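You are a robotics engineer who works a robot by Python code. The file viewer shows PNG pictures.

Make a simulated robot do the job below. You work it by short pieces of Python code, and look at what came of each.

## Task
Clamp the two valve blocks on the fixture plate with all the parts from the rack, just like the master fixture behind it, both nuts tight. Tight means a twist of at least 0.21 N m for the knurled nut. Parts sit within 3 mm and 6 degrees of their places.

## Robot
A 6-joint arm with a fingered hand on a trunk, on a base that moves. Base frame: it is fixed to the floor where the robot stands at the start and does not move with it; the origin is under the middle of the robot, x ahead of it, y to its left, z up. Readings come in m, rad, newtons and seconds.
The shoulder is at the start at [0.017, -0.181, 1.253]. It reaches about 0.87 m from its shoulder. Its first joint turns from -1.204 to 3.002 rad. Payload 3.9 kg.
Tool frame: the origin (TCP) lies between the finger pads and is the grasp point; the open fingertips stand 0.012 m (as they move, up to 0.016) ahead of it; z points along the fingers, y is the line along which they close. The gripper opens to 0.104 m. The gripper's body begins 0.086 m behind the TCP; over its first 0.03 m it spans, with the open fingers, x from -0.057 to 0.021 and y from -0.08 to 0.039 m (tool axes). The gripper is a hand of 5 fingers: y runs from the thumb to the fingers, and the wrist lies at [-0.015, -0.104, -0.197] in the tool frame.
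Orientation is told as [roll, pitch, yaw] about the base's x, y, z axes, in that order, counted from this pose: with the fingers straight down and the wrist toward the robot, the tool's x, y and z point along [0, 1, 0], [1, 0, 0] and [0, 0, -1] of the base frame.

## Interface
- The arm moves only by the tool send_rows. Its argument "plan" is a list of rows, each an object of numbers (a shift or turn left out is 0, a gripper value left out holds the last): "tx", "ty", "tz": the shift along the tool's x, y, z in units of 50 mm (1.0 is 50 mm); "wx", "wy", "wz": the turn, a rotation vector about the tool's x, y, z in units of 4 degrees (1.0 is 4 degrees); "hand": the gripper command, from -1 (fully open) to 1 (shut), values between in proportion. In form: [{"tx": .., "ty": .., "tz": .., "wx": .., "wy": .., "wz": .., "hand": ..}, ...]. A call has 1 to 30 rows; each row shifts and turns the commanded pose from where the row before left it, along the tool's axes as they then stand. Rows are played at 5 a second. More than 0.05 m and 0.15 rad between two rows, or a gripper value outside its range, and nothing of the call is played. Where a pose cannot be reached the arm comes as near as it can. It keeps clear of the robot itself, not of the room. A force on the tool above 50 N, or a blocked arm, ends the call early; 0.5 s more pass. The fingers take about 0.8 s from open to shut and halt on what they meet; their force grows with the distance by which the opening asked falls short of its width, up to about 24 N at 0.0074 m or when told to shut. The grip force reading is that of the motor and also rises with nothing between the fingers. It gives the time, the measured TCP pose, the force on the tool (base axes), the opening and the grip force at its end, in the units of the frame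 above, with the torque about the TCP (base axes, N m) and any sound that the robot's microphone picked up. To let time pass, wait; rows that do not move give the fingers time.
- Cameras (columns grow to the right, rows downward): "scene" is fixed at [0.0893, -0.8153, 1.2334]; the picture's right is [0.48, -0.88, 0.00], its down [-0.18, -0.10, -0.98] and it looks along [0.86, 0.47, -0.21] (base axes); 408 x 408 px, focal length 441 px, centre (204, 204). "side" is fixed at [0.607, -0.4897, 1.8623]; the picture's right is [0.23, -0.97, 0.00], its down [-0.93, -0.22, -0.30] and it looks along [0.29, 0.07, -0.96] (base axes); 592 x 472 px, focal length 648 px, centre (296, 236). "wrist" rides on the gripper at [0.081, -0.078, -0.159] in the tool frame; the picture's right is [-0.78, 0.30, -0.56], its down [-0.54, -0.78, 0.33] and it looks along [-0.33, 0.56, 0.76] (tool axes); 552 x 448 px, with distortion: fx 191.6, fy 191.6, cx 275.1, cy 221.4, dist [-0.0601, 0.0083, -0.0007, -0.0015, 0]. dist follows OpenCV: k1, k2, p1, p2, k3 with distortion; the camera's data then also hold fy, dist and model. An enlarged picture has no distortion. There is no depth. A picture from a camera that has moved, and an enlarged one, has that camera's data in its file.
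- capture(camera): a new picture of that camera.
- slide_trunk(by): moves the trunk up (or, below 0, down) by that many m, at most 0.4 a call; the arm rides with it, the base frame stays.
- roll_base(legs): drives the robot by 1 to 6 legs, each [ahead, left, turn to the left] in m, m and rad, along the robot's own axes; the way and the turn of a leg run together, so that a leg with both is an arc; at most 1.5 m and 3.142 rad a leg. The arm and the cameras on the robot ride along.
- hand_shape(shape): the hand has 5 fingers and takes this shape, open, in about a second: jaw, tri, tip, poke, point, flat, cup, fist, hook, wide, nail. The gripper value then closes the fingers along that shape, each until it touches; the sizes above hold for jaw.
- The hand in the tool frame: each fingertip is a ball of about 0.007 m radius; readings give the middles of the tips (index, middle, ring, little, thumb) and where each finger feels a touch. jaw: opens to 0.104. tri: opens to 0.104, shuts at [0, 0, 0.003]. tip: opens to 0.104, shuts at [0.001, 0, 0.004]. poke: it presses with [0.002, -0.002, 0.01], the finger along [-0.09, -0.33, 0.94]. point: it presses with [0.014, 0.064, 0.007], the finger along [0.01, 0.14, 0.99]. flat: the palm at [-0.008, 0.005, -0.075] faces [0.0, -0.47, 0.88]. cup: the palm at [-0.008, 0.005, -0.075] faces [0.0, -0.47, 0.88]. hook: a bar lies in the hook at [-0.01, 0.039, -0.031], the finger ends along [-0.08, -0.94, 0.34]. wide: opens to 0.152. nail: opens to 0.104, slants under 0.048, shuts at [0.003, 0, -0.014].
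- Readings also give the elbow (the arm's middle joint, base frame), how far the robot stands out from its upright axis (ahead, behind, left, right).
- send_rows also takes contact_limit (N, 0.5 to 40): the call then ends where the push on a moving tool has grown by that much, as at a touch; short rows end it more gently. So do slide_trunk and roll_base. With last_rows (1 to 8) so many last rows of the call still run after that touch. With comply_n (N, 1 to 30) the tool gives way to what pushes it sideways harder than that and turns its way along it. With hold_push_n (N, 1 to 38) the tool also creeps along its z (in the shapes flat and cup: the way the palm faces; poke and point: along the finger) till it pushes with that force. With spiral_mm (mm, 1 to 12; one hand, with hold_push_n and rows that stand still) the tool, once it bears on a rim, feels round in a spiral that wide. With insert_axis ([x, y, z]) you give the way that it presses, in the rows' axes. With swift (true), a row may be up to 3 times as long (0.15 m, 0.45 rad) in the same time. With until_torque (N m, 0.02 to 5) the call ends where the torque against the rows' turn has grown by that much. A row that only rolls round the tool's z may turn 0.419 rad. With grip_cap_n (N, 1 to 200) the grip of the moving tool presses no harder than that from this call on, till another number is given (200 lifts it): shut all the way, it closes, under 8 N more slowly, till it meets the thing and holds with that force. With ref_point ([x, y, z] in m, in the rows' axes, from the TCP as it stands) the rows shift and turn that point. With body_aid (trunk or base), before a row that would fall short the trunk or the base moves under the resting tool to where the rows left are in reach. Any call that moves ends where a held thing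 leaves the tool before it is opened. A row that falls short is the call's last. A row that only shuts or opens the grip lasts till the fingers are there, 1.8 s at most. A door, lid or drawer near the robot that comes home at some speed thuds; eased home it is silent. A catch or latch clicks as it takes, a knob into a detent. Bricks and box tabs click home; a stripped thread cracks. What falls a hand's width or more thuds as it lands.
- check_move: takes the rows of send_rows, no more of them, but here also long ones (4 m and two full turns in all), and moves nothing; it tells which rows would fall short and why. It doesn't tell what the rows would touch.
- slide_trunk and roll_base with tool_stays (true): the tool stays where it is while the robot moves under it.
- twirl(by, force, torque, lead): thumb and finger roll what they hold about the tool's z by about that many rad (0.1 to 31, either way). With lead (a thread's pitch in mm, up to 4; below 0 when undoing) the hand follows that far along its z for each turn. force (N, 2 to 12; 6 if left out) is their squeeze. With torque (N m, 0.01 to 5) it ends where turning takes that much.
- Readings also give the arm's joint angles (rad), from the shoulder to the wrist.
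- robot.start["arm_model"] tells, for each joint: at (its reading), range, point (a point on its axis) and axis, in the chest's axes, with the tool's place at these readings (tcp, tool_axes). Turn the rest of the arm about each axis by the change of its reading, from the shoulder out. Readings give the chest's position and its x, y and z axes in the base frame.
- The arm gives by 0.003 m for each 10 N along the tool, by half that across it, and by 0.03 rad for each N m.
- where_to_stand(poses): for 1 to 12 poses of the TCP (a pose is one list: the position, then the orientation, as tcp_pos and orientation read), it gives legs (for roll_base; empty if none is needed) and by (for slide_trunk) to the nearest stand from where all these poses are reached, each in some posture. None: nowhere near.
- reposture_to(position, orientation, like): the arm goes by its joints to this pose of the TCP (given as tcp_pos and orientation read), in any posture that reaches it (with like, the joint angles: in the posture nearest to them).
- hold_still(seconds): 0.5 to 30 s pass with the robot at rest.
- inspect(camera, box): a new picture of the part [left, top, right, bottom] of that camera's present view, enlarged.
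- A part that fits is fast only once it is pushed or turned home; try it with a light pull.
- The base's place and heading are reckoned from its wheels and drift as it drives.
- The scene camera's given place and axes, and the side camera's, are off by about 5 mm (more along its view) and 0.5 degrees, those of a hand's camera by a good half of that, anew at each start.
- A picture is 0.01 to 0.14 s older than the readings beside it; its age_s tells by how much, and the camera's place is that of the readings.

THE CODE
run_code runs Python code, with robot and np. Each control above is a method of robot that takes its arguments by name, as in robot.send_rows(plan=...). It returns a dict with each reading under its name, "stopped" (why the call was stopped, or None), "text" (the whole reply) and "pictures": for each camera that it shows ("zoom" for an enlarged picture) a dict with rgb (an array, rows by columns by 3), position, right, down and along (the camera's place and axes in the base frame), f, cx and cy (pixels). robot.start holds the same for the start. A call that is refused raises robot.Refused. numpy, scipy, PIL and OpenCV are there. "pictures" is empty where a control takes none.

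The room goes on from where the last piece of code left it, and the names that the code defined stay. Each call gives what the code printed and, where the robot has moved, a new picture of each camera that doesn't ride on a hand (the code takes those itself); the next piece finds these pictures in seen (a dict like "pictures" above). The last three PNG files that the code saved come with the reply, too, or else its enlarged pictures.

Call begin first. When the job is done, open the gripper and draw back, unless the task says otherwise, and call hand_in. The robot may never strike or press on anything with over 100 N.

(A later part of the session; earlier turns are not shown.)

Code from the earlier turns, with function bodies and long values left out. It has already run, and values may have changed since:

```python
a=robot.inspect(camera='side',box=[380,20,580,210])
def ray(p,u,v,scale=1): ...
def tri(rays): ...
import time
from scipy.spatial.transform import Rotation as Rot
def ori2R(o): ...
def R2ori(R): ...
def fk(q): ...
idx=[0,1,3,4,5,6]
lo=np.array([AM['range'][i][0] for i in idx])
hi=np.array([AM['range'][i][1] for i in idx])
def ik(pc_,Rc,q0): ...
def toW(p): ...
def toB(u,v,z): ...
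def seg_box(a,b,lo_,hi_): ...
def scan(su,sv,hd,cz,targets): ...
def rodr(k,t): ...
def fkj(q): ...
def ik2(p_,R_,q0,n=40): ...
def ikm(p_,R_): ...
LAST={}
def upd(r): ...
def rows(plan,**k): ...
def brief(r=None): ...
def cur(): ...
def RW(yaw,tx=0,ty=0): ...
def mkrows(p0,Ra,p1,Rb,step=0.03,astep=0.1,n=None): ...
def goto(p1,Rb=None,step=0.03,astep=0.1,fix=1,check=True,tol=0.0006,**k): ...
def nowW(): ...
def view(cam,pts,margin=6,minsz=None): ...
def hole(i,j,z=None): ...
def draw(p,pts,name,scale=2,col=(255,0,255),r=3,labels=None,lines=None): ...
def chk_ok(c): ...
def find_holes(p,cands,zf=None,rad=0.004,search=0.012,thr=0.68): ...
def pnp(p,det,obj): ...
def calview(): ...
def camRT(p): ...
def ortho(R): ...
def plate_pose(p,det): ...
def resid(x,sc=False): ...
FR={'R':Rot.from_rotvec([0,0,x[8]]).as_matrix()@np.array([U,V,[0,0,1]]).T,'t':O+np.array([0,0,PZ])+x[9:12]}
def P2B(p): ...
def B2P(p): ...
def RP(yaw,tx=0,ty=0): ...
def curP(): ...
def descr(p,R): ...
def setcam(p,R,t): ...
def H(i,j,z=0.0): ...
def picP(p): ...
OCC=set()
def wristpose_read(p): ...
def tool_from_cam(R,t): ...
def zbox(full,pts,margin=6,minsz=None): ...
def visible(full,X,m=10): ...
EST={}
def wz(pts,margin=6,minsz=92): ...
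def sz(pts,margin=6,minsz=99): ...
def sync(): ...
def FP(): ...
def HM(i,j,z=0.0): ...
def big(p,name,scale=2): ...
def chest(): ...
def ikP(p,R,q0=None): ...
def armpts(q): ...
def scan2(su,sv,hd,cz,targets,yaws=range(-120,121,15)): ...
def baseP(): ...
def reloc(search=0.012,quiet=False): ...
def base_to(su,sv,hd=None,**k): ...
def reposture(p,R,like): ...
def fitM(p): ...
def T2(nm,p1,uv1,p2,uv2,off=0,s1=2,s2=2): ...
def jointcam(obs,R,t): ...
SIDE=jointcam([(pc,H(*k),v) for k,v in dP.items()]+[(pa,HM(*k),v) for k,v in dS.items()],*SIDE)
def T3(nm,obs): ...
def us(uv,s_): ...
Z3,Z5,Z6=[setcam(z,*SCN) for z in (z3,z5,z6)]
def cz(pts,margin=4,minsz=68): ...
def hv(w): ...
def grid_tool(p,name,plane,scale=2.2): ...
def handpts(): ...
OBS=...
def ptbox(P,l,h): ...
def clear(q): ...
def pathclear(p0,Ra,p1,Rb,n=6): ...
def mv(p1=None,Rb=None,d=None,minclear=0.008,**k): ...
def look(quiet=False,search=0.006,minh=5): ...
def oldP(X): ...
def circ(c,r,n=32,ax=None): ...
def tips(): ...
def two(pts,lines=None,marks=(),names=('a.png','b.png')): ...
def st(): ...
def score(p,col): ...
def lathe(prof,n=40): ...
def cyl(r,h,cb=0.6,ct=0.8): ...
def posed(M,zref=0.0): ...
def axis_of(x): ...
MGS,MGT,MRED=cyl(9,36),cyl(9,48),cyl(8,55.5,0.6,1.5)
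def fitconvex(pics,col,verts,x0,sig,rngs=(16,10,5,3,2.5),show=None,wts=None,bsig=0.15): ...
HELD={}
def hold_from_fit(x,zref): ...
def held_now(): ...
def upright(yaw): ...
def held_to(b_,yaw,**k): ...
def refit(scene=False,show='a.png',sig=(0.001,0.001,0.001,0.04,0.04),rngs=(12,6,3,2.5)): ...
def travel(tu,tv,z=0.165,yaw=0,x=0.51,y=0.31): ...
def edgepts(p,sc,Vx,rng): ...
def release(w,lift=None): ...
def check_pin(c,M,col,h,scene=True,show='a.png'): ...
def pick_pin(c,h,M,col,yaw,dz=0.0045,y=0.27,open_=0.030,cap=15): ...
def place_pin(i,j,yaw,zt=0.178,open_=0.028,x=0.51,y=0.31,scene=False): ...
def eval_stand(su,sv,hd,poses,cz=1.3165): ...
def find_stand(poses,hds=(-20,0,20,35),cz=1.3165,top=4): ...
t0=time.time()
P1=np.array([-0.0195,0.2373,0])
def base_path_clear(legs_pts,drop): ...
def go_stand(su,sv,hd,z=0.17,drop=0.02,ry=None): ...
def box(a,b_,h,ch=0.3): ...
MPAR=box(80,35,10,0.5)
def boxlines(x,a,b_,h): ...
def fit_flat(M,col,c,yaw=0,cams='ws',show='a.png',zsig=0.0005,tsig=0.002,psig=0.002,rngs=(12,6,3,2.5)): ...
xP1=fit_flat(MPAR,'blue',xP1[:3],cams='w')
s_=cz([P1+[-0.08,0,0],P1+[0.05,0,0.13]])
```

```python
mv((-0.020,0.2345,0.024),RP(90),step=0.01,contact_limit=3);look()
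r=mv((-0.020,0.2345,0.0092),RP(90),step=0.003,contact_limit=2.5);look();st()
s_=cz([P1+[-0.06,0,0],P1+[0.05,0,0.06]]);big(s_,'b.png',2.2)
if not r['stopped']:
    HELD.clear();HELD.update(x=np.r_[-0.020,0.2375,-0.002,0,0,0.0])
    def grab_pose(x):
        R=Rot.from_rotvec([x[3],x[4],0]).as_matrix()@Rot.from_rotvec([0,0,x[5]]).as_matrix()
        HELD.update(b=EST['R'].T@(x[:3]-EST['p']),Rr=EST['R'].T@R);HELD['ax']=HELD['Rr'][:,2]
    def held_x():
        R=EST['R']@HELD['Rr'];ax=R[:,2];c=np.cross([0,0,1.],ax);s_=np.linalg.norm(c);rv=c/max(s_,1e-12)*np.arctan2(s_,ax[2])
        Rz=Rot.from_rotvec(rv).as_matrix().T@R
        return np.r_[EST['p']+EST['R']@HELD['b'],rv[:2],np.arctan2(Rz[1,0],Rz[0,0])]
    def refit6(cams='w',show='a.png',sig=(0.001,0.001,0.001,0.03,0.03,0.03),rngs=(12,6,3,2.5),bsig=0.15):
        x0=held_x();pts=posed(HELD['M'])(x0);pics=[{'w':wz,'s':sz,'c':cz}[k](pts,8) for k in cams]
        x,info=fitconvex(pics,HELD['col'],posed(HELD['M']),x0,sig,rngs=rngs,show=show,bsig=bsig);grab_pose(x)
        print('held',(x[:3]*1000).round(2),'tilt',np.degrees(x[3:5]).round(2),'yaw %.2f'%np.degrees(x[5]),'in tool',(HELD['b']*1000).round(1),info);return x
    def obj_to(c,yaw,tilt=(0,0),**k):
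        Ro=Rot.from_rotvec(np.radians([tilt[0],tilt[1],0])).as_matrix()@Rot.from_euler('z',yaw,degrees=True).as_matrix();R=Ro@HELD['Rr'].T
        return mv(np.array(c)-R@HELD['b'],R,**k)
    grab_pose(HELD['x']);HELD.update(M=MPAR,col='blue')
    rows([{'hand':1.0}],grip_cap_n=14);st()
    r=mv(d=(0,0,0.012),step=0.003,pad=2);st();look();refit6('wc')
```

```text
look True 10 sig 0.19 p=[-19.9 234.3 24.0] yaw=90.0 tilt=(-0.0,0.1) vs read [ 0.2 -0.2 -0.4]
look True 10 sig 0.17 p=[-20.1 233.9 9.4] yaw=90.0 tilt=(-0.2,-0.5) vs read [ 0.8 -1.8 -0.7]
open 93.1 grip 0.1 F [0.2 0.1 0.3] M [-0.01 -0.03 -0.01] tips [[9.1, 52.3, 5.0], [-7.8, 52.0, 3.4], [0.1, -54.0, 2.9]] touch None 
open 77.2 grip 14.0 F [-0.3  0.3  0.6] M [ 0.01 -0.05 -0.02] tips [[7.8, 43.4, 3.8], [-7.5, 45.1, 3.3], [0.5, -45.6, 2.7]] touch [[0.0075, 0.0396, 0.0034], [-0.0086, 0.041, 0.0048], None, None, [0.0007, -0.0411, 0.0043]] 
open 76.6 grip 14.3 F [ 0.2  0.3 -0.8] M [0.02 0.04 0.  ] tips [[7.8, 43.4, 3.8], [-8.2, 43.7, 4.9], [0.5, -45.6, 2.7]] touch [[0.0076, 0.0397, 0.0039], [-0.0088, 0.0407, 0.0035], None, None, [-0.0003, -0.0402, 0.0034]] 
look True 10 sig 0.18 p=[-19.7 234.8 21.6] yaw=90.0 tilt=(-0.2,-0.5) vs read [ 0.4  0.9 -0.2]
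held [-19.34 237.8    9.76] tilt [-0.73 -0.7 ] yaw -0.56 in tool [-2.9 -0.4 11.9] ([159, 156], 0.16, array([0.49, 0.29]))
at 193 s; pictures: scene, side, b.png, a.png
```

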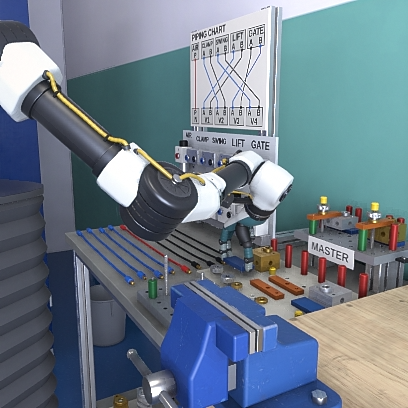

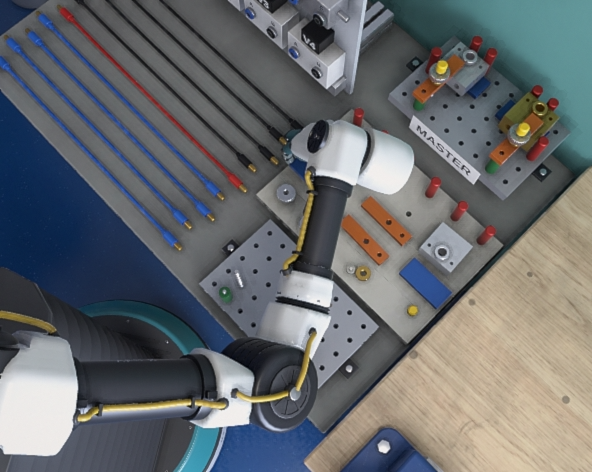

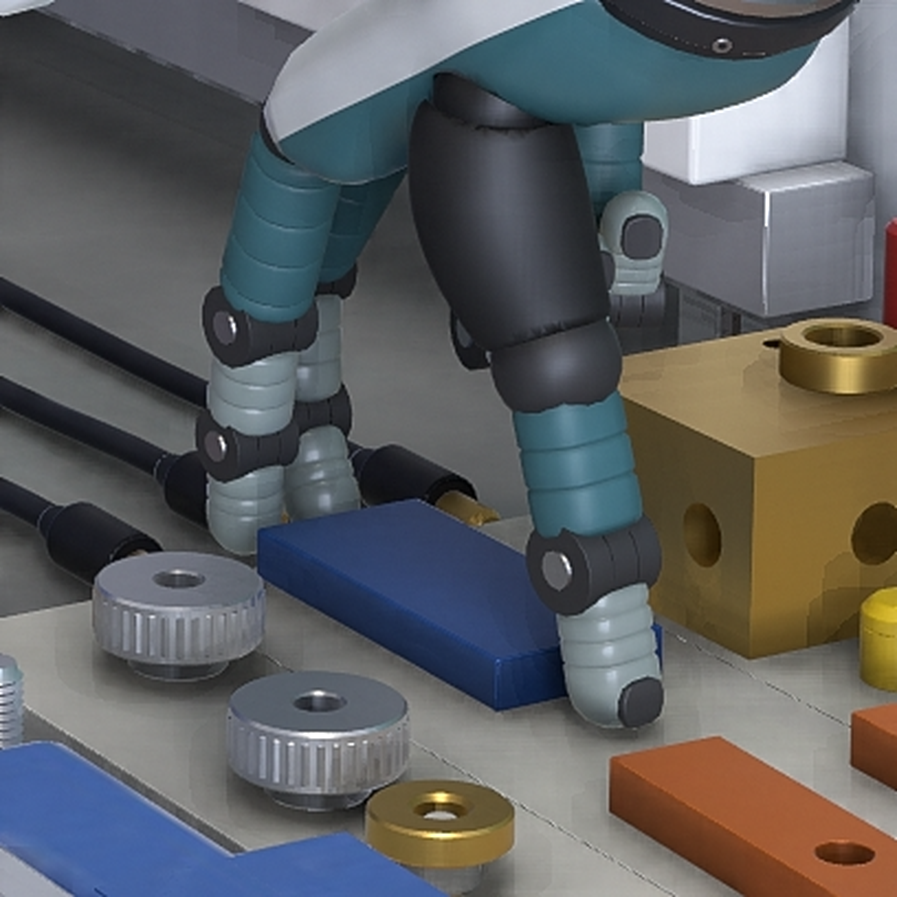

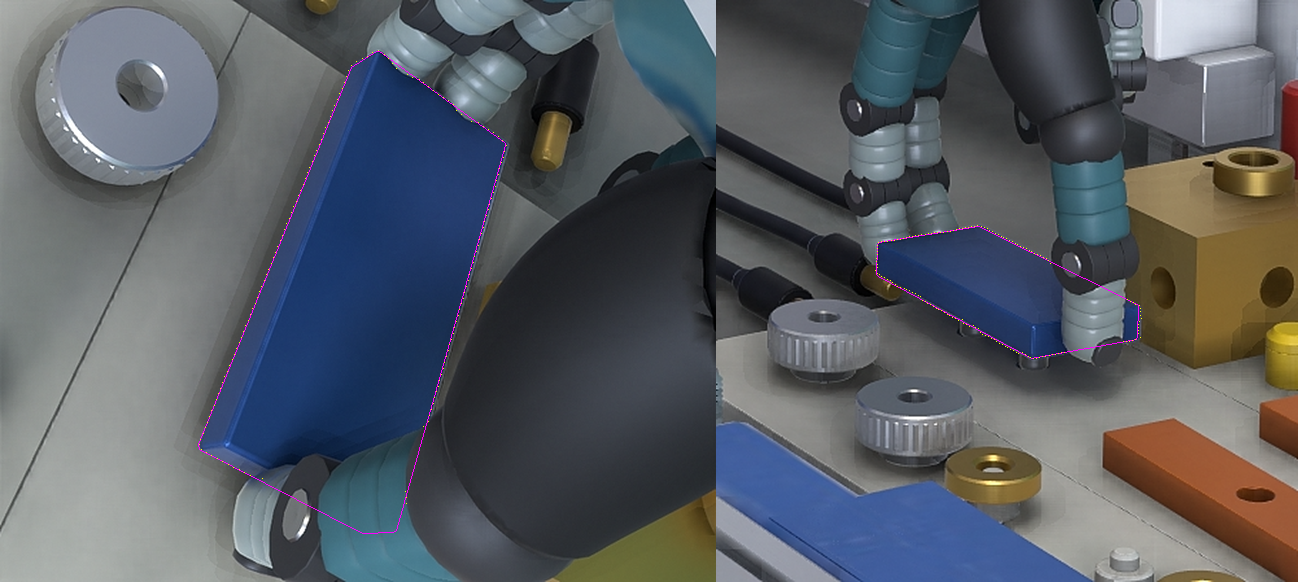

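```python
mv(d=(0,0,0.008),step=0.004);mv(d=(0,0,0.03),step=0.01);look();x=refit6('wc')
s_=cz([x[:3]+[-0.04,0,-0.06],x[:3]+[0.04,0,0.02]])
f_=posed(np.array([[-0.015,0,0],[0.015,0,0],[-0.015,0,-0.010],[0.015,0,-0.010]]))(x)
draw(s_,[],'b.png',2.2,lines=[circ(c,0.004) for c in f_]+[circ((-0.035,0.2375,-0.002),0.0045),circ((-0.005,0.2375,-0.002),0.0045)]);st()
```

```text
look True 18 sig 0.03 p=[-19.3 234.4 58.9] yaw=90.0 tilt=(-0.2,-0.6) vs read [ 1.2 -0.8 -0.2]
held [-18.77 237.91  47.02] tilt [-0.07 -0.44] yaw 0.46 in tool [-3.4 -0.6 11.9] ([153, 157], 0.2, array([0.59, 0.05]))
open 77.5 grip 14.0 F [-1.1 -0.3 -0.5] M [-0.04 -0.01  0.01] tips [[8.8, 43.7, 4.5], [-8.2, 43.7, 4.9], [-0.2, -45.3, 2.6]] touch [[0.0095, 0.0396, 0.0029], [-0.0078, 0.0405, 0.0039], None, None, [-0.0012, -0.0401, 0.0029]]
at 194 s; pictures: scene, side, a.png, b.png
```

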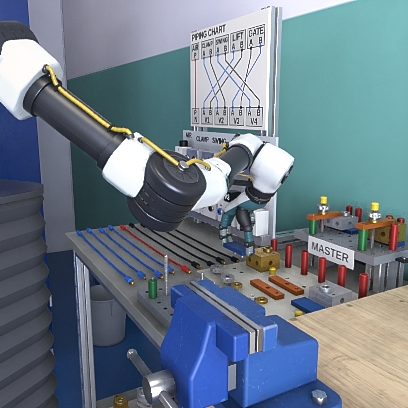

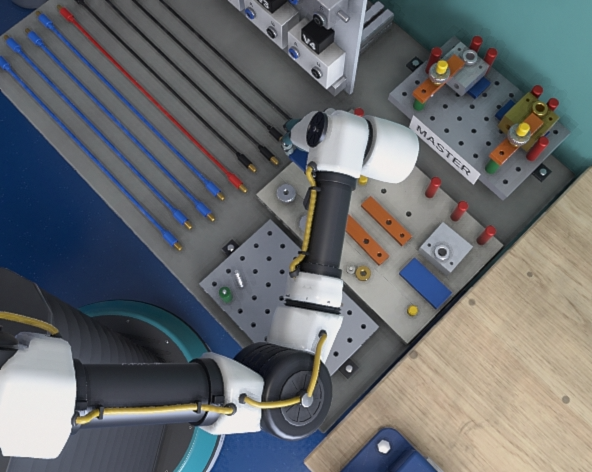

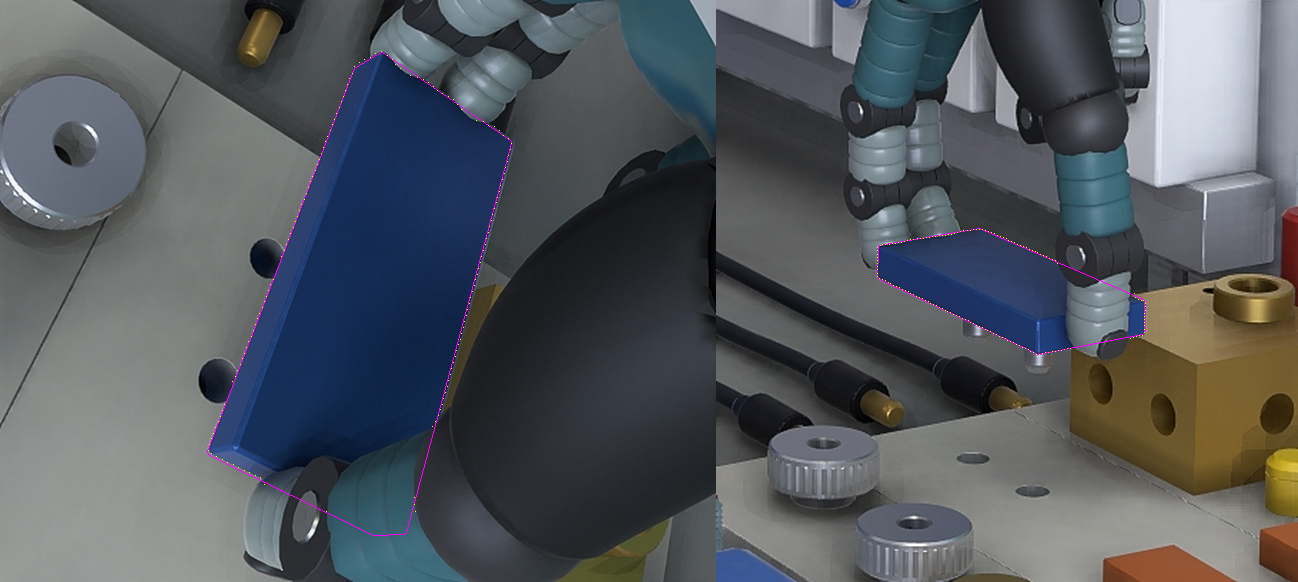

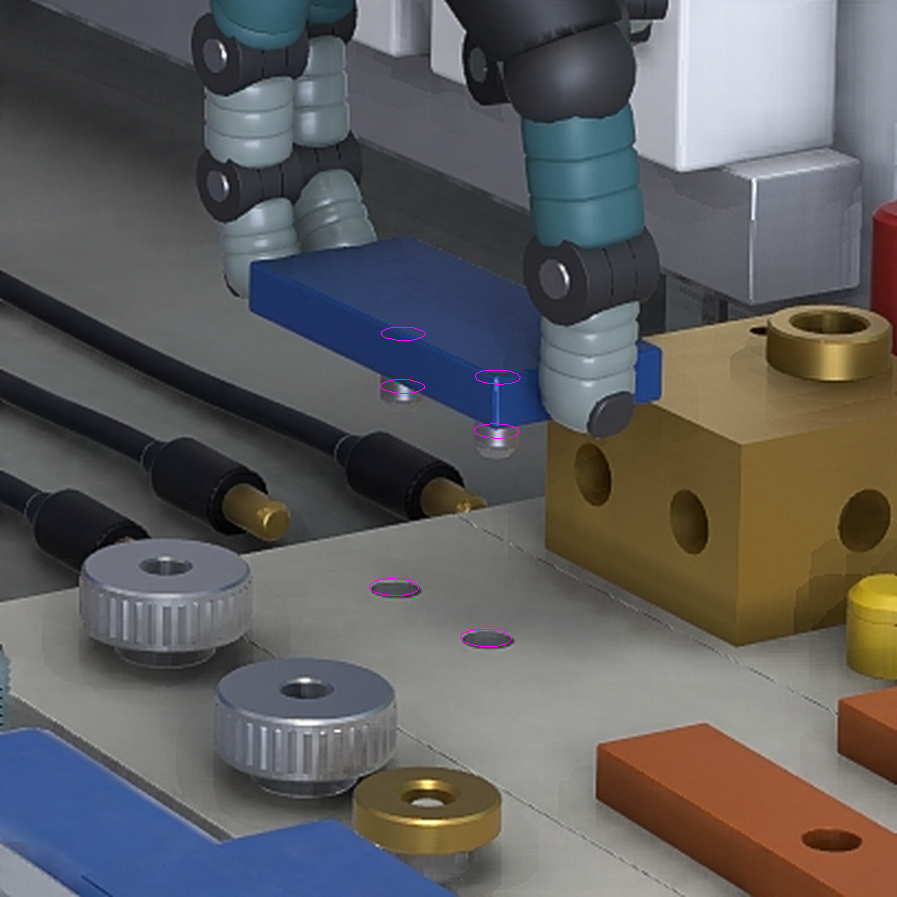

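```python
def shift_base(su,sv,drop=0.03):
    u,v,h=baseP();c=base_path_clear([(u,v,h),(su,sv,h)],drop)
    if c[0]<0.008: raise RuntimeError('base path %s'%(c,))
    base_to(su,sv,h)
    if not reloc(quiet=True): print('no reloc here')
mv(d=(0,0,0.10))
shift_base(-0.10,-0.505)
PL=np.array([0.045,0.09,0])
obj_to(PL+[0,0,0.13],0);look()
obj_to(PL+[0,0,0.05],0);look();refit6('w')
obj_to(PL+[0,0,0.02],0,step=0.01);look();refit6('w')
obj_to(PL+[0,0,0.018],0);look();refit6('wc')
```

```text
base [-0.101 -0.502 34.342] p=[0.5 91.3 159.4] yaw=90.0 tilt=(0.0,-0.3)
look True 35 sig 0.13 p=[44.8 88.0 141.8] yaw=89.5 tilt=(-0.7,-0.6) vs read [ 0.  -1.3 -0.9]
look True 25 sig 0.08 p=[43.5 84.4 61.0] yaw=89.5 tilt=(-0.6,-0.6) vs read [-0.4 -1.1 -0.1]
held [43.83 87.92 48.83] tilt [ 0.6  -0.56] yaw -0.95 in tool [-3.4 -0.4 12.2] ([162], 0.12, array([0.65]))
look True 21 sig 0.07 p=[44.9 87.9 33.2] yaw=90.6 tilt=(-1.0,-0.0) vs read [-1.  -0.2 -1. ]
held [45.23 91.18 21.19] tilt [ 0.21 -0.3 ] yaw 0.05 in tool [-3.3 -0.6 12. ] ([160], 0.08, array([0.67]))
look True 21 sig 0.06 p=[45.5 86.1 29.9] yaw=90.6 tilt=(-1.7,0.2) vs read [-0.6  0.6 -0.5]
held [45.96 89.08 18.48] tilt [-0.88  0.1 ] yaw 0.15 in tool [-3.1 -0.8 11.4] ([157, 108], 0.18, array([0.54, 0.07]))
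at 202 s; pictures: scene, side, a.png
```

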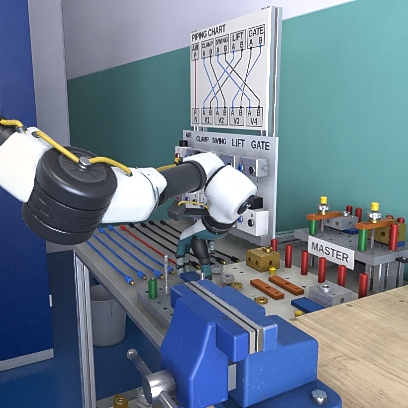

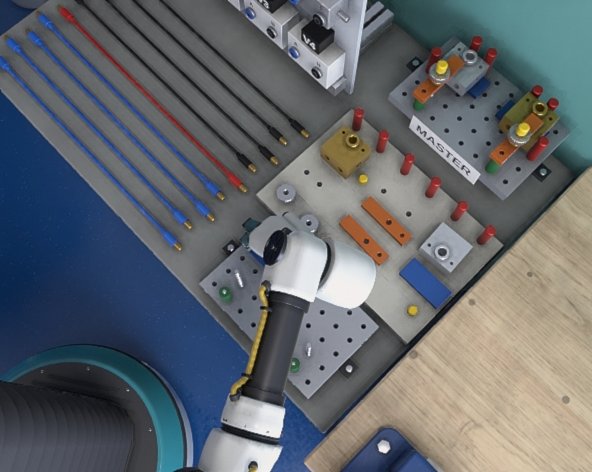

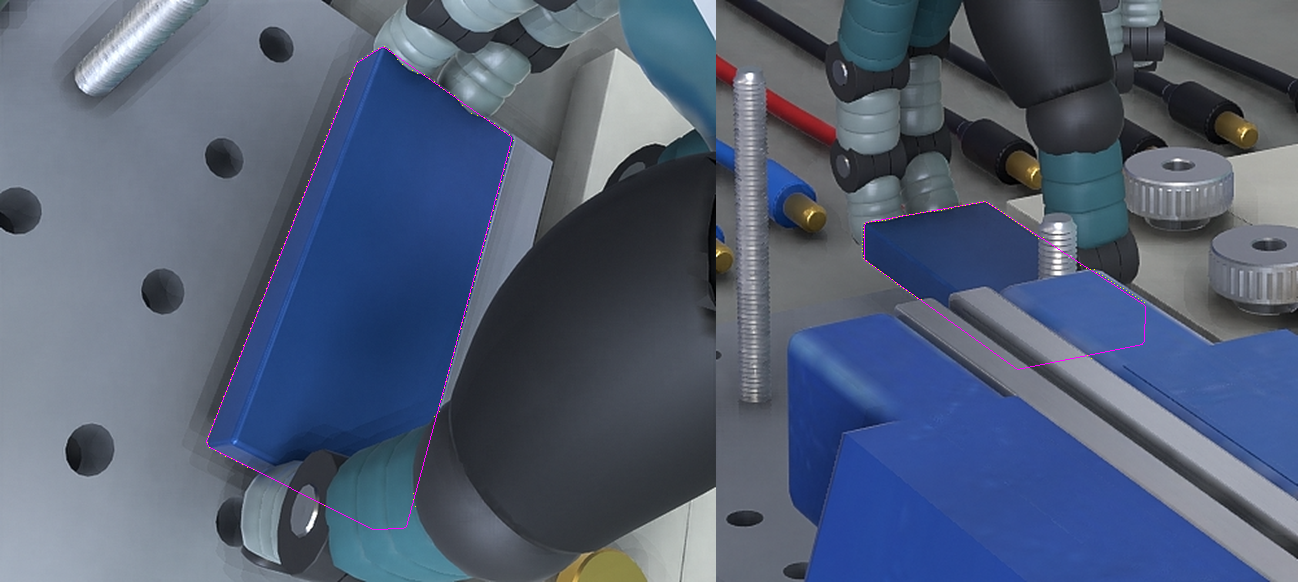

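```python
x=held_x()
r=mv(d=(0.6*(PL[0]-x[0]),0.6*(PL[1]-x[1]),-0.003),step=0.002,contact_limit=4)
if not r['stopped']: r=mv(d=(0,0,-(x[2]-0.003)-0.002),step=0.002,contact_limit=5)
st();look();x=refit6('w')
```

```text
STOPPED: stopped in row 9: the force on the tool changed by as much as was asked; the commanded pose now lies on the row's line, as far along as the tool got p=[46.0 87.4 11.7] yaw=90.7 tilt=(-1.3,0.2) F [-0.8 -0.8 -0.7]
open 78.0 grip 14.3 F [-0.8 -0.8 -0.7] M [-0.01  0.01 -0.03] tips [[9.0, 44.2, 5.7], [-9.4, 43.9, 4.1], [0.2, -46.3, 3.8]] touch [[0.0091, 0.0394, 0.0056], [-0.0094, 0.0391, 0.0043], None, None, [-0.0002, -0.0415, 0.0039]] 
look True 22 sig 0.04 p=[45.1 87.3 13.0] yaw=90.5 tilt=(-1.4,0.1) vs read [-0.7 -0.  -0.7]
held [45.43 90.31  1.24] tilt [-0.23 -0.02] yaw -0.29 in tool [-3.  -0.7 11.7] ([159], 0.1, array([0.43]))
at 205 s; pictures: scene, side, a.png
```

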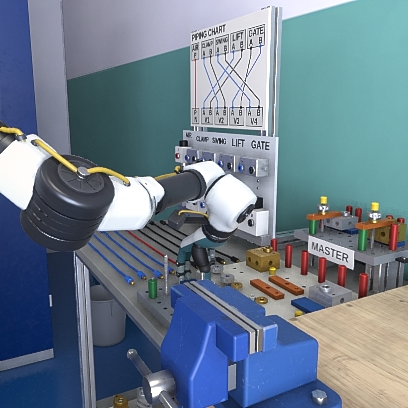

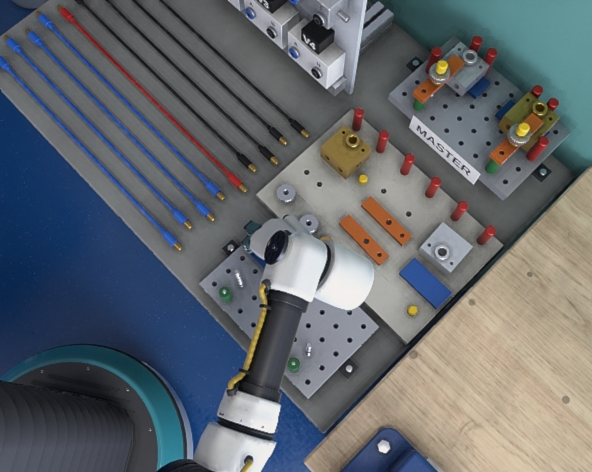

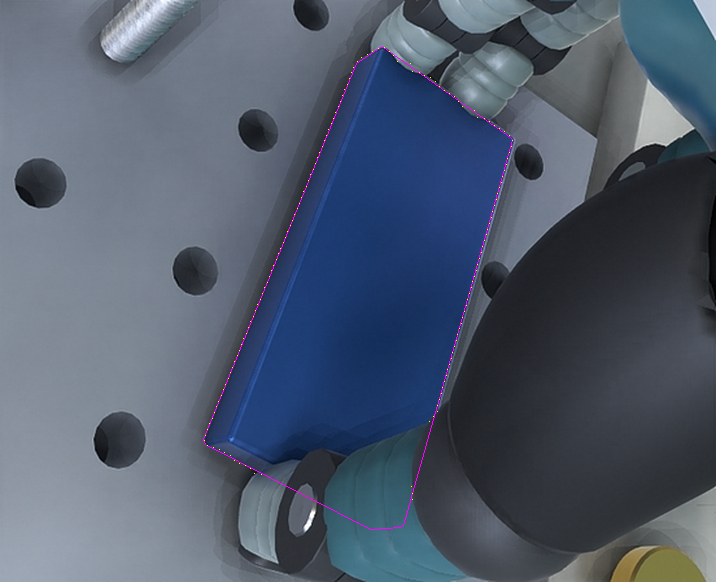

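```python
release(0.090)
mv(d=(0,0,0.04),step=0.01);look()
x=fit_flat(MPAR,'blue',PL,cams='w',zsig=0.001,tsig=0.02)
OCC|={(1,3),(2,3),(0,3),(3,3)}
RED=[np.array([-0.0344+0.0558*k,0.3549,0]) for k in range(6)]
for k,yw in ((0,5),(1,20),(2,-35),(3,-40),(4,-40),(5,-40)):
    print(k,yw,find_stand([(RED[k]+[0,0,0.049],yw),(RED[k]+[0,0,0.15],yw)],hds=(-20,0,15,30),top=2),find_stand([(RED[k]+[0,0,0.049],yw),(RED[k]+[0,0,0.15],yw)],hds=(-20,0,15,30),top=2,cz=1.26))
```

```text
open 90.5 grip 0.0 F [-0.4 -0.1 -0.2] M [-0.02 -0.01  0.  ] tips [[8.1, 51.5, 3.9], [-7.9, 51.6, 3.7], [0.0, -52.8, 3.6]] touch None 
look True 24 sig 0.07 p=[44.6 85.7 52.1] yaw=90.5 tilt=(-1.5,0.1) vs read [ 0.  -1.   0.6]
at [44.97 90.81 -1.01] tilt [ 0.94 -1.3 ] yaw -0.06 ([176], 0.07, array([0.96]))
0 5 [(0.42, -0.046, -0.357, 30.0, 0.46, 0.064), (0.42, -0.067, -0.357, 30.0, 0.48, 0.062)] [(0.42, -0.227, -0.357, 15.0, 0.44, 0.057), (0.419, -0.242, -0.357, 15.0, 0.43, 0.06)]
1 20 [(0.42, 0.019, -0.357, 30.0, 0.46, 0.057), (0.42, 0.01, -0.357, 30.0, 0.47, 0.057)] [(0.4, -0.14, -0.357, 15.0, 0.42, 0.05), (0.398, -0.125, -0.357, 15.0, 0.42, 0.049)]
2 -35 [(0.364, -0.094, -0.357, 30.0, 0.39, 0.069), (0.36, -0.025, -0.357, 30.0, 0.39, 0.074)] [(0.311, -0.162, -0.357, 15.0, 0.33, 0.05), (0.311, -0.193, -0.357, 15.0, 0.33, 0.052)]
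3 -40 [(0.338, -0.038, -0.357, 30.0, 0.37, 0.059), (0.334, -0.008, -0.357, 30.0, 0.36, 0.057)] [(0.282, -0.137, -0.357, 15.0, 0.3, 0.053), (0.281, -0.106, -0.357, 15.0, 0.3, 0.053)]
4 -40 [(0.338, 0.018, -0.357, 30.0, 0.37, 0.053), (0.179, -0.05, -0.357, 15.0, 0.19, 0.096)] [(0.282, -0.081, -0.357, 15.0, 0.3, 0.057), (0.281, -0.05, -0.357, 15.0, 0.3, 0.051)]
5 -40 [(0.179, 0.006, -0.357, 15.0, 0.19, 0.089), (0.178, -0.025, -0.357, 15.0, 0.19, 0.09)] [(0.26, -0.072, -0.357, 15.0, 0.28, 0.048), (0.256, -0.056, -0.357, 15.0, 0.29, 0.046)]
at 208 s; pictures: scene, side, a.png
```

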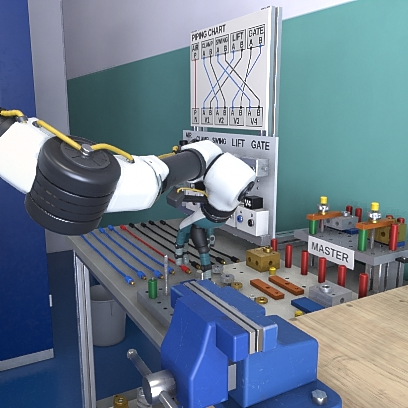

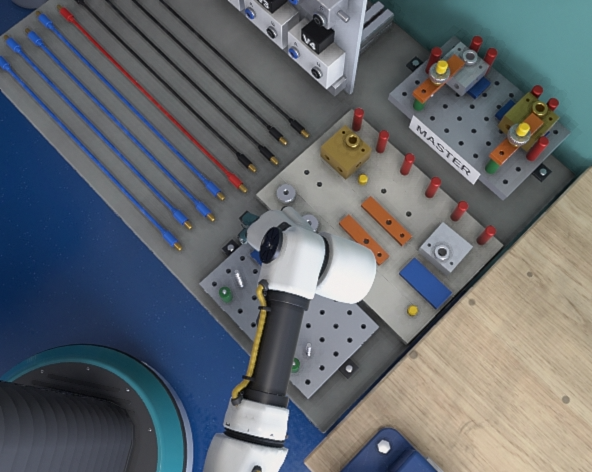

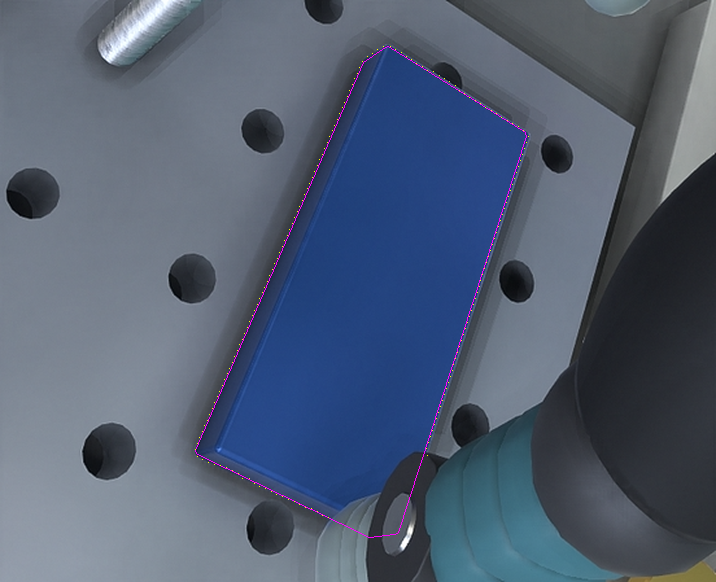

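```python
mv(d=(0,0,0.11))
def tri_(nm,obs):
    X,e=tri([ray(p,*uv,s_) for p,uv,s_ in obs]);print('%-14s'%nm,(X*1000).round(1),np.round(np.array(e)*1000,2))
PA=setcam(a['pictures']['zoom'],*SIDE)
tri_('sign TL',[(PA,(150,237),1),(Z3,(231,418),2.4)]);tri_('sign TR',[(PA,(315,383),1),(Z3,(574,534),2.4)]);tri_('sign BR',[(PA,(301,408),1),(Z3,(568,675),2.4)])
tri_('mplate FR',[(PA,(377,438),1),(Z3,(722,581),2.4)])
pv=sz([(-0.16,0.33,0.0),(-0.06,0.40,0.0),(-0.06,0.40,0.25),(-0.16,0.33,0.25)]);big(pv,'a.png',1.8)
go_stand(-0.05,-0.357,15)
pv2=cz([(-0.16,0.33,0.0),(-0.06,0.40,0.0),(-0.06,0.40,0.27),(-0.16,0.33,0.27)]);big(pv2,'b.png',2.4)
```

```text
sign TL        [ 36.2 402.9  73.9] [0.71 0.71]
sign TR        [175.4 402.5  74.4] [0.13 0.13]
sign BR        [176.5 403.9  32.6] [0.63 0.63]
mplate FR      [226.  402.2  75.3] [0.41 0.41]
base [-0.097 -0.506 14.996] p=[40.7 64.1 168.8] yaw=60.0 tilt=(0.3,0.1)
base [-0.054 -0.357 14.938] p=[86.7 211.1 170.7] yaw=60.0 tilt=(0.3,0.1)
at 215 s; pictures: scene, side, a.png, b.png
```

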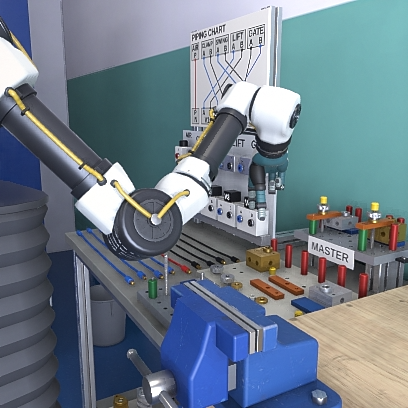

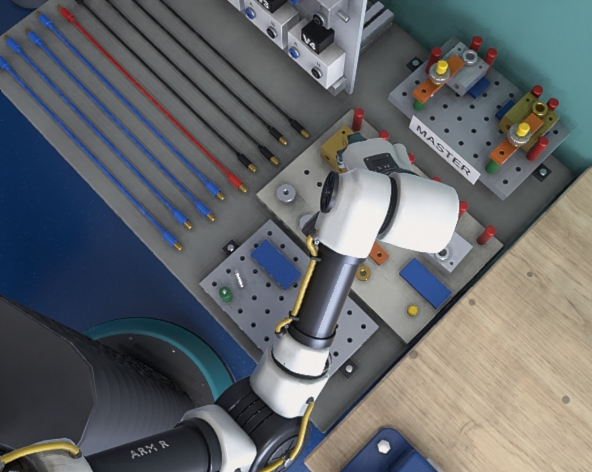

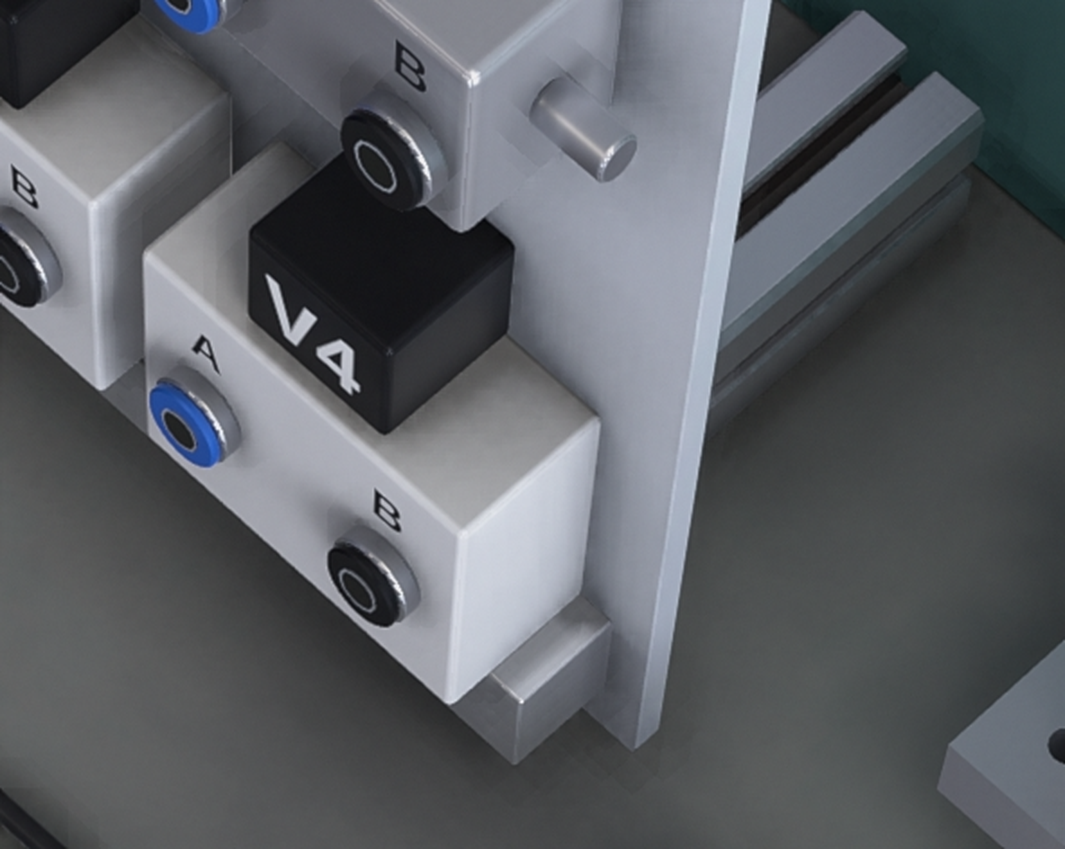

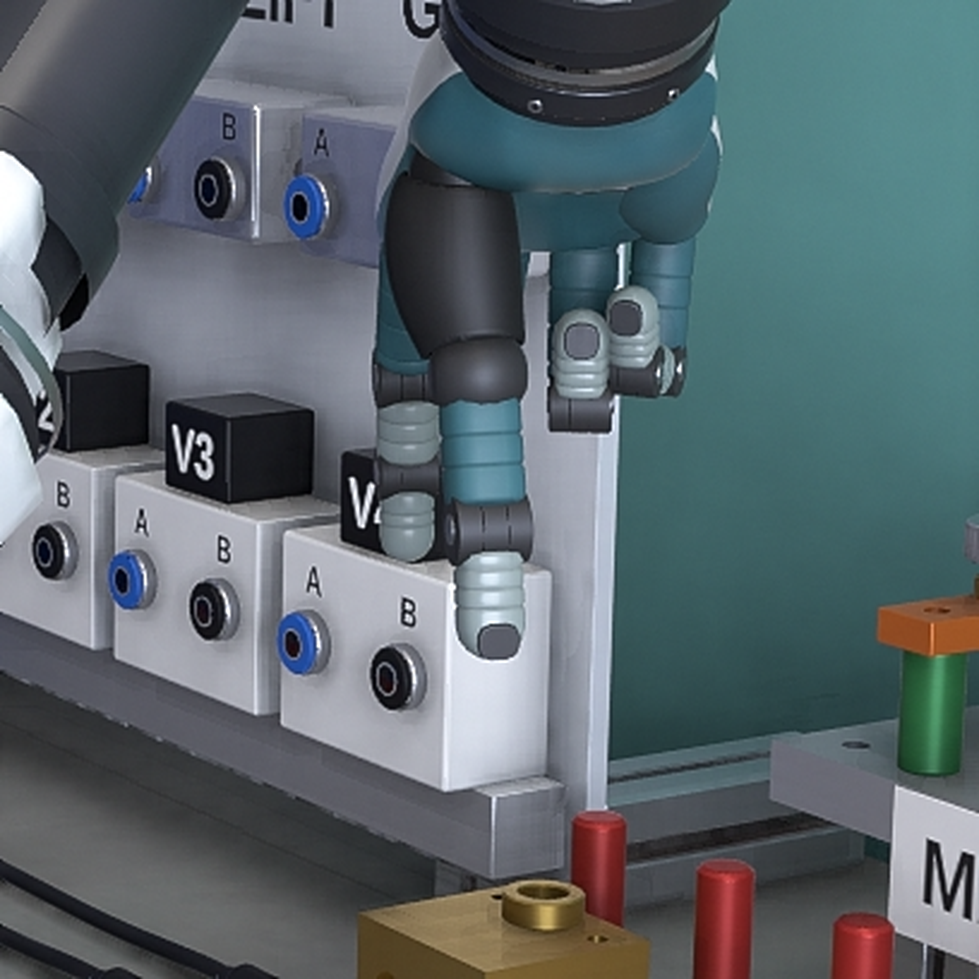

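```python
tri_('V4 top',[(pv,(460,532),1.8),(pv2,(447,578),2.4)]);tri_('V4 bot',[(pv,(452,703),1.8),(pv2,(445,789),2.4)]);tri_('rail',[(pv,(520,699),1.8),(pv2,(497,797),2.4)]);tri_('V4 back',[(pv,(598,418),1.8),(pv2,(550,572),2.4)])
def handballs(shape,op):
    h=op/2+7;e=(op-28)/2
    B=[(0,-h,3,7.5),(0,-h-4,-6,8),(0,-30-0.85*e,-16,8.5),(0,-34-0.6*e,-32,9),(0,-38-0.5*e,-48,11),(0,-33-0.25*e,-65,15),(0,-30,-80,15)]
    xi=8.5 if shape=='tri' else 0
    B+=[(xi,h,4,7.5),(xi+1,29+0.8*e,-10,7.5),(xi*0.6+6,34+0.7*e,-21,8),(xi*0.4+9,38+0.6*e,-33,8.5),(13,36+0.3*e,-55,8.5),(13,33,-78,9.5)]
    if shape=='tri': B+=[(-8.5,h,4,7.5),(-9,36+0.75*e,-2,7.5),(-9.5,42+0.6*e,-15,8),(-10,49+0.5*e,-29,8.5),(-10,42+0.25*e,-55,8.5),(-10,36,-78,9.5)]
    else: B+=[(-9,-4,-47,7),(-9,3,-27,7.5),(-9.5,18,-26,7.5),(-10,33,-26,8.5),(-10,35,-52,8.5),(-10,36,-78,9.5)]
    B+=[(-29,24,-29,8),(-27,10,-31,7.5),(-26,-4,-33,7),(-25,-7,-55,7),(-30,28,-55,8),(-31,32,-78,9),(-46,13,-38,8),(-38,-6,-41,7),(-36,-8,-61,7),(-48,18,-58,8),(-49,21,-78,9),(-45,0,-88,13),(-45,-28,-103,13),(-15,-55,-115,18),(8,-10,-95,14),(-15,0,-95,16)]
    return np.array(B,float)/1000
BX={'mplate':([-0.016,0.402,0.03],[0.226,0.56,0.075]),'mstrapL':([0.019,0.408,0.075],[0.041,0.5,0.121]),'mstrapR':([0.169,0.408,0.075],[0.191,0.5,0.133]),'panel':([-0.5,0.372,0],[-0.072,0.5,0.65]),'valves':([-0.5,0.335,0.02],[-0.085,0.5,0.30]),'bench':([0.289,-0.08,-0.1],[1,0.6,0.03]),
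    'brass':([-0.040,0.274,0],[0.021,0.33,0.036]),'alu':([0.183,0.269,0],[0.246,0.328,0.024])}
CY={'stud1':(0.03,0.03,0.004,0.083),'stud2':(0.18,0.03,0.004,0.096),'g1':(0.03,0,0.009,0.042),'g2':(0.18,0,0.009,0.054),'bboss':(-0.0095,0.316,0.0105,0.044),'aboss':(0.2157,0.284,0.0105,0.032),'cap1':(0.041,0.2917,0.0075,0.013),'cap2':(0.2458,0.1903,0.0075,0.013),
    'nut1':(-0.028,0.184,0.015,0.014),'nut2':(0.0348,0.1735,0.015,0.014),'w1':(0.0769,0.1701,0.012,0.010),'w2':(0.1512,0.1796,0.012,0.004),'peg':(0.1332,0.1701,0.007,0.008)}
for k in range(6): CY['pin%d'%k]=(RED[k][0],RED[k][1],0.008,0.0535)
def handclear(p,R,shape,op,skip=(),up=0.0,n=2):
    B=handballs(shape,op);out=[]
    for dz in ([0] if not up else np.arange(0,up,0.008)):
        P=np.array(p)+[0,0,dz]+B[:,:3]@R.T
        for nm,(l,h) in BX.items():
            if nm not in skip: d=ptbox(P,l,h)-B[:,3];out.append((round(float(d.min())*1000,1),nm,int(d.argmin())))
        for nm,(u,v,r_,h) in CY.items():
            if nm not in skip: d=np.hypot(np.maximum(0,np.hypot(P[:,0]-u,P[:,1]-v)-r_),np.maximum(0,P[:,2]-h))-B[:,3];out.append((round(float(d.min())*1000,1),nm,int(d.argmin())))
    out.sort();res=[]
    for o in out:
        if o[1] not in [r_[1] for r_ in res]: res.append(o)
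        if len(res)>=n: break
    return res
for k in range(6):
    print(k,[(yw,handclear(RED[k]+[0,0,0.049],RP(yw),'tri',26,skip=('pin%d'%k,),up=0.12,n=1)[0]) for yw in (-60,-45,-30,0,15,60,90)])
print([(yw,handclear(RED[1]+[0,0,0.049],RP(yw),'tip',26,skip=('pin1',),up=0.12,n=1)[0]) for yw in (-30,-15,0,15,30,60,90)])
```

```text
V4 top         [-104.7  350.   111.3] [0.03 0.03]
V4 bot         [-104.4  351.2   45.1] [0.1 0.1]
rail           [-95.7 363.6  42.9] [0.6 0.6]
V4 back        [-104.8  388.9  108.9] [0.09 0.09]
0 [(-60, (5.1, 'valves', 32)), (-45, (5.3, 'mplate', 10)), (-30, (2.0, 'mplate', 16)), (0, (0.4, 'mplate', 16)), (15, (4.0, 'brass', 0)), (60, (-7.9, 'panel', 16)), (90, (-6.4, 'valves', 16))]
1 [(-60, (7.5, 'pin2', 14)), (-45, (5.3, 'mplate', 10)), (-30, (2.0, 'mplate', 16)), (0, (-5.5, 'mplate', 16)), (15, (-5.5, 'mplate', 16)), (60, (-5.5, 'mstrapL', 28)), (90, (4.1, 'mplate', 25))]
2 [(-60, (7.5, 'pin3', 14)), (-45, (5.3, 'mplate', 10)), (-30, (2.0, 'mplate', 16)), (0, (-5.5, 'mplate', 16)), (15, (-5.5, 'mplate', 16)), (60, (2.4, 'mplate', 19)), (90, (4.1, 'mplate', 25))]
3 [(-60, (7.5, 'pin4', 14)), (-45, (5.3, 'mplate', 10)), (-30, (2.0, 'mplate', 16)), (0, (-5.5, 'mplate', 16)), (15, (-5.5, 'mplate', 16)), (60, (2.4, 'mplate', 19)), (90, (4.1, 'mplate', 25))]
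4 [(-60, (7.5, 'pin5', 14)), (-45, (5.3, 'mplate', 10)), (-30, (2.0, 'mplate', 16)), (0, (-5.5, 'mplate', 16)), (15, (-5.5, 'mplate', 16)), (60, (-4.9, 'mstrapR', 29)), (90, (-4.7, 'mstrapR', 29))]
5 [(-60, (15.5, 'bench', 14)), (-45, (17.3, 'bench', 14)), (-30, (16.5, 'alu', 0)), (0, (5.0, 'mplate', 10)), (15, (7.3, 'mplate', 10)), (60, (6.0, 'mplate', 16)), (90, (5.3, 'mplate', 25))]
[(-30, (3.9, 'mplate', 10)), (-15, (2.6, 'mplate', 10)), (0, (3.5, 'mplate', 10)), (15, (4.1, 'mplate', 16)), (30, (2.6, 'mstrapL', 24)), (60, (-5.5, 'mstrapL', 28)), (90, (4.1, 'mplate', 25))]
at 215 s; pictures: none, as the robot has not moved
```

```python
OBS['panel']=([-0.5,0.385,0],[-0.08,0.5,0.65]);OBS['valves']=([-0.5,0.34,0.0],[-0.093,0.5,0.30]);BX['panel']=OBS['panel'];BX['valves']=OBS['valves']
def pick_pin(k,yaw,stand,dz=0.0045,open_=0.027,cap=15,shape='tri',scene=True):
    c=RED[k];h=0.0555;top=0.0535
    if LAST['shape']!=shape: upd(robot.hand_shape(shape=shape))
    rows([{'hand':hv(open_)}],grip_cap_n=cap)
    go_stand(*stand)
    mv((c[0],c[1]-0.03,0.165),RP(yaw));look()
    mv((c[0],c[1]-0.002,0.145),RP(yaw));look()
    r=mv((c[0],c[1],top+0.018),RP(yaw),step=0.02,contact_limit=3);look()
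    if r['stopped']: raise RuntimeError('touched')
    r=mv((c[0],c[1],top-dz),RP(yaw),step=0.004,contact_limit=3);look()
    if r['stopped']: raise RuntimeError('touched')
    e=np.array([c[0],c[1],top-dz])-EST['p']
    if np.linalg.norm(e)>0.0009: mv(d=e*0.7);look()
    HELD.clear();HELD.update(col='red',M=MRED,h=h,zref=h-dz-0.0035,b=EST['R'].T@(np.array([c[0],c[1],-0.002])-EST['p']),ax=EST['R'].T@np.array([0,0,1.]))
    rows([{'hand':1.0}],grip_cap_n=cap);st()
    r=mv(d=(0,0,0.016),step=0.004,contact_limit=8);st()
    if r['stopped']: raise RuntimeError('stuck')
    CY.pop('pin%d'%k)
    mv(d=(0,-0.003,0.02),step=0.01);look();refit(scene=scene,show='b.png',sig=(0.0015,0.0015,0.0015,0.06,0.06),rngs=(18,10,5,2.5))
pick_pin(4,-48,(-0.05,-0.357,15))
```

```text
look True 25 sig 0.05 p=[188.5 323.8 166.9] yaw=-47.9 tilt=(-0.3,-0.2) vs read [-0.4  1.6  0.1]
look True 19 sig 0.06 p=[188.2 352.4 143.8] yaw=-47.9 tilt=(0.2,-0.1) vs read [-0.2  1.  -0.1]
look True 13 sig 0.05 p=[188.8 355.1 71.3] yaw=-47.9 tilt=(-0.1,-0.0) vs read [ 1.1  1.7 -0.1]
look True 12 sig 0.07 p=[188.7 355.7 49.0] yaw=-47.9 tilt=(-0.0,0.0) vs read [-0.5  1.1 -0.1]
open 6.5 grip 15.2 F [-0.1 -0.1  0. ] M [-0.05  0.03 -0.01] tips [[10.2, 7.0, 3.6], [-9.4, 10.9, 3.3], [0.1, -10.7, 3.3]] touch [[0.0064, 0.0034, 0.0048], [-0.0073, 0.0086, 0.004], None, None, [-0.0004, -0.0055, 0.0033]] 
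open 6.4 grip 14.6 F [-0.2 -0.1 -0.9] M [ 0.02  0.01 -0.01] tips [[10.2, 7.0, 3.6], [-9.4, 10.9, 3.3], [0.1, -10.7, 3.3]] touch [[0.0053, 0.0046, 0.0043], [-0.0065, 0.008, 0.0041], None, None, [0.0002, -0.0057, 0.0025]] 
look True 13 sig 0.06 p=[188.3 352.8 85.4] yaw=-47.9 tilt=(-0.1,0.1) vs read [-0.3  0.3  0.5]
held base [188.71 352.09  35.03] lean [2.97 0.36] in tool [-0.8 -0.3 50.4] ([144, 183], 0.24, array([-0.59,  0.03]))
at 232 s; pictures: scene, side, b.png
```

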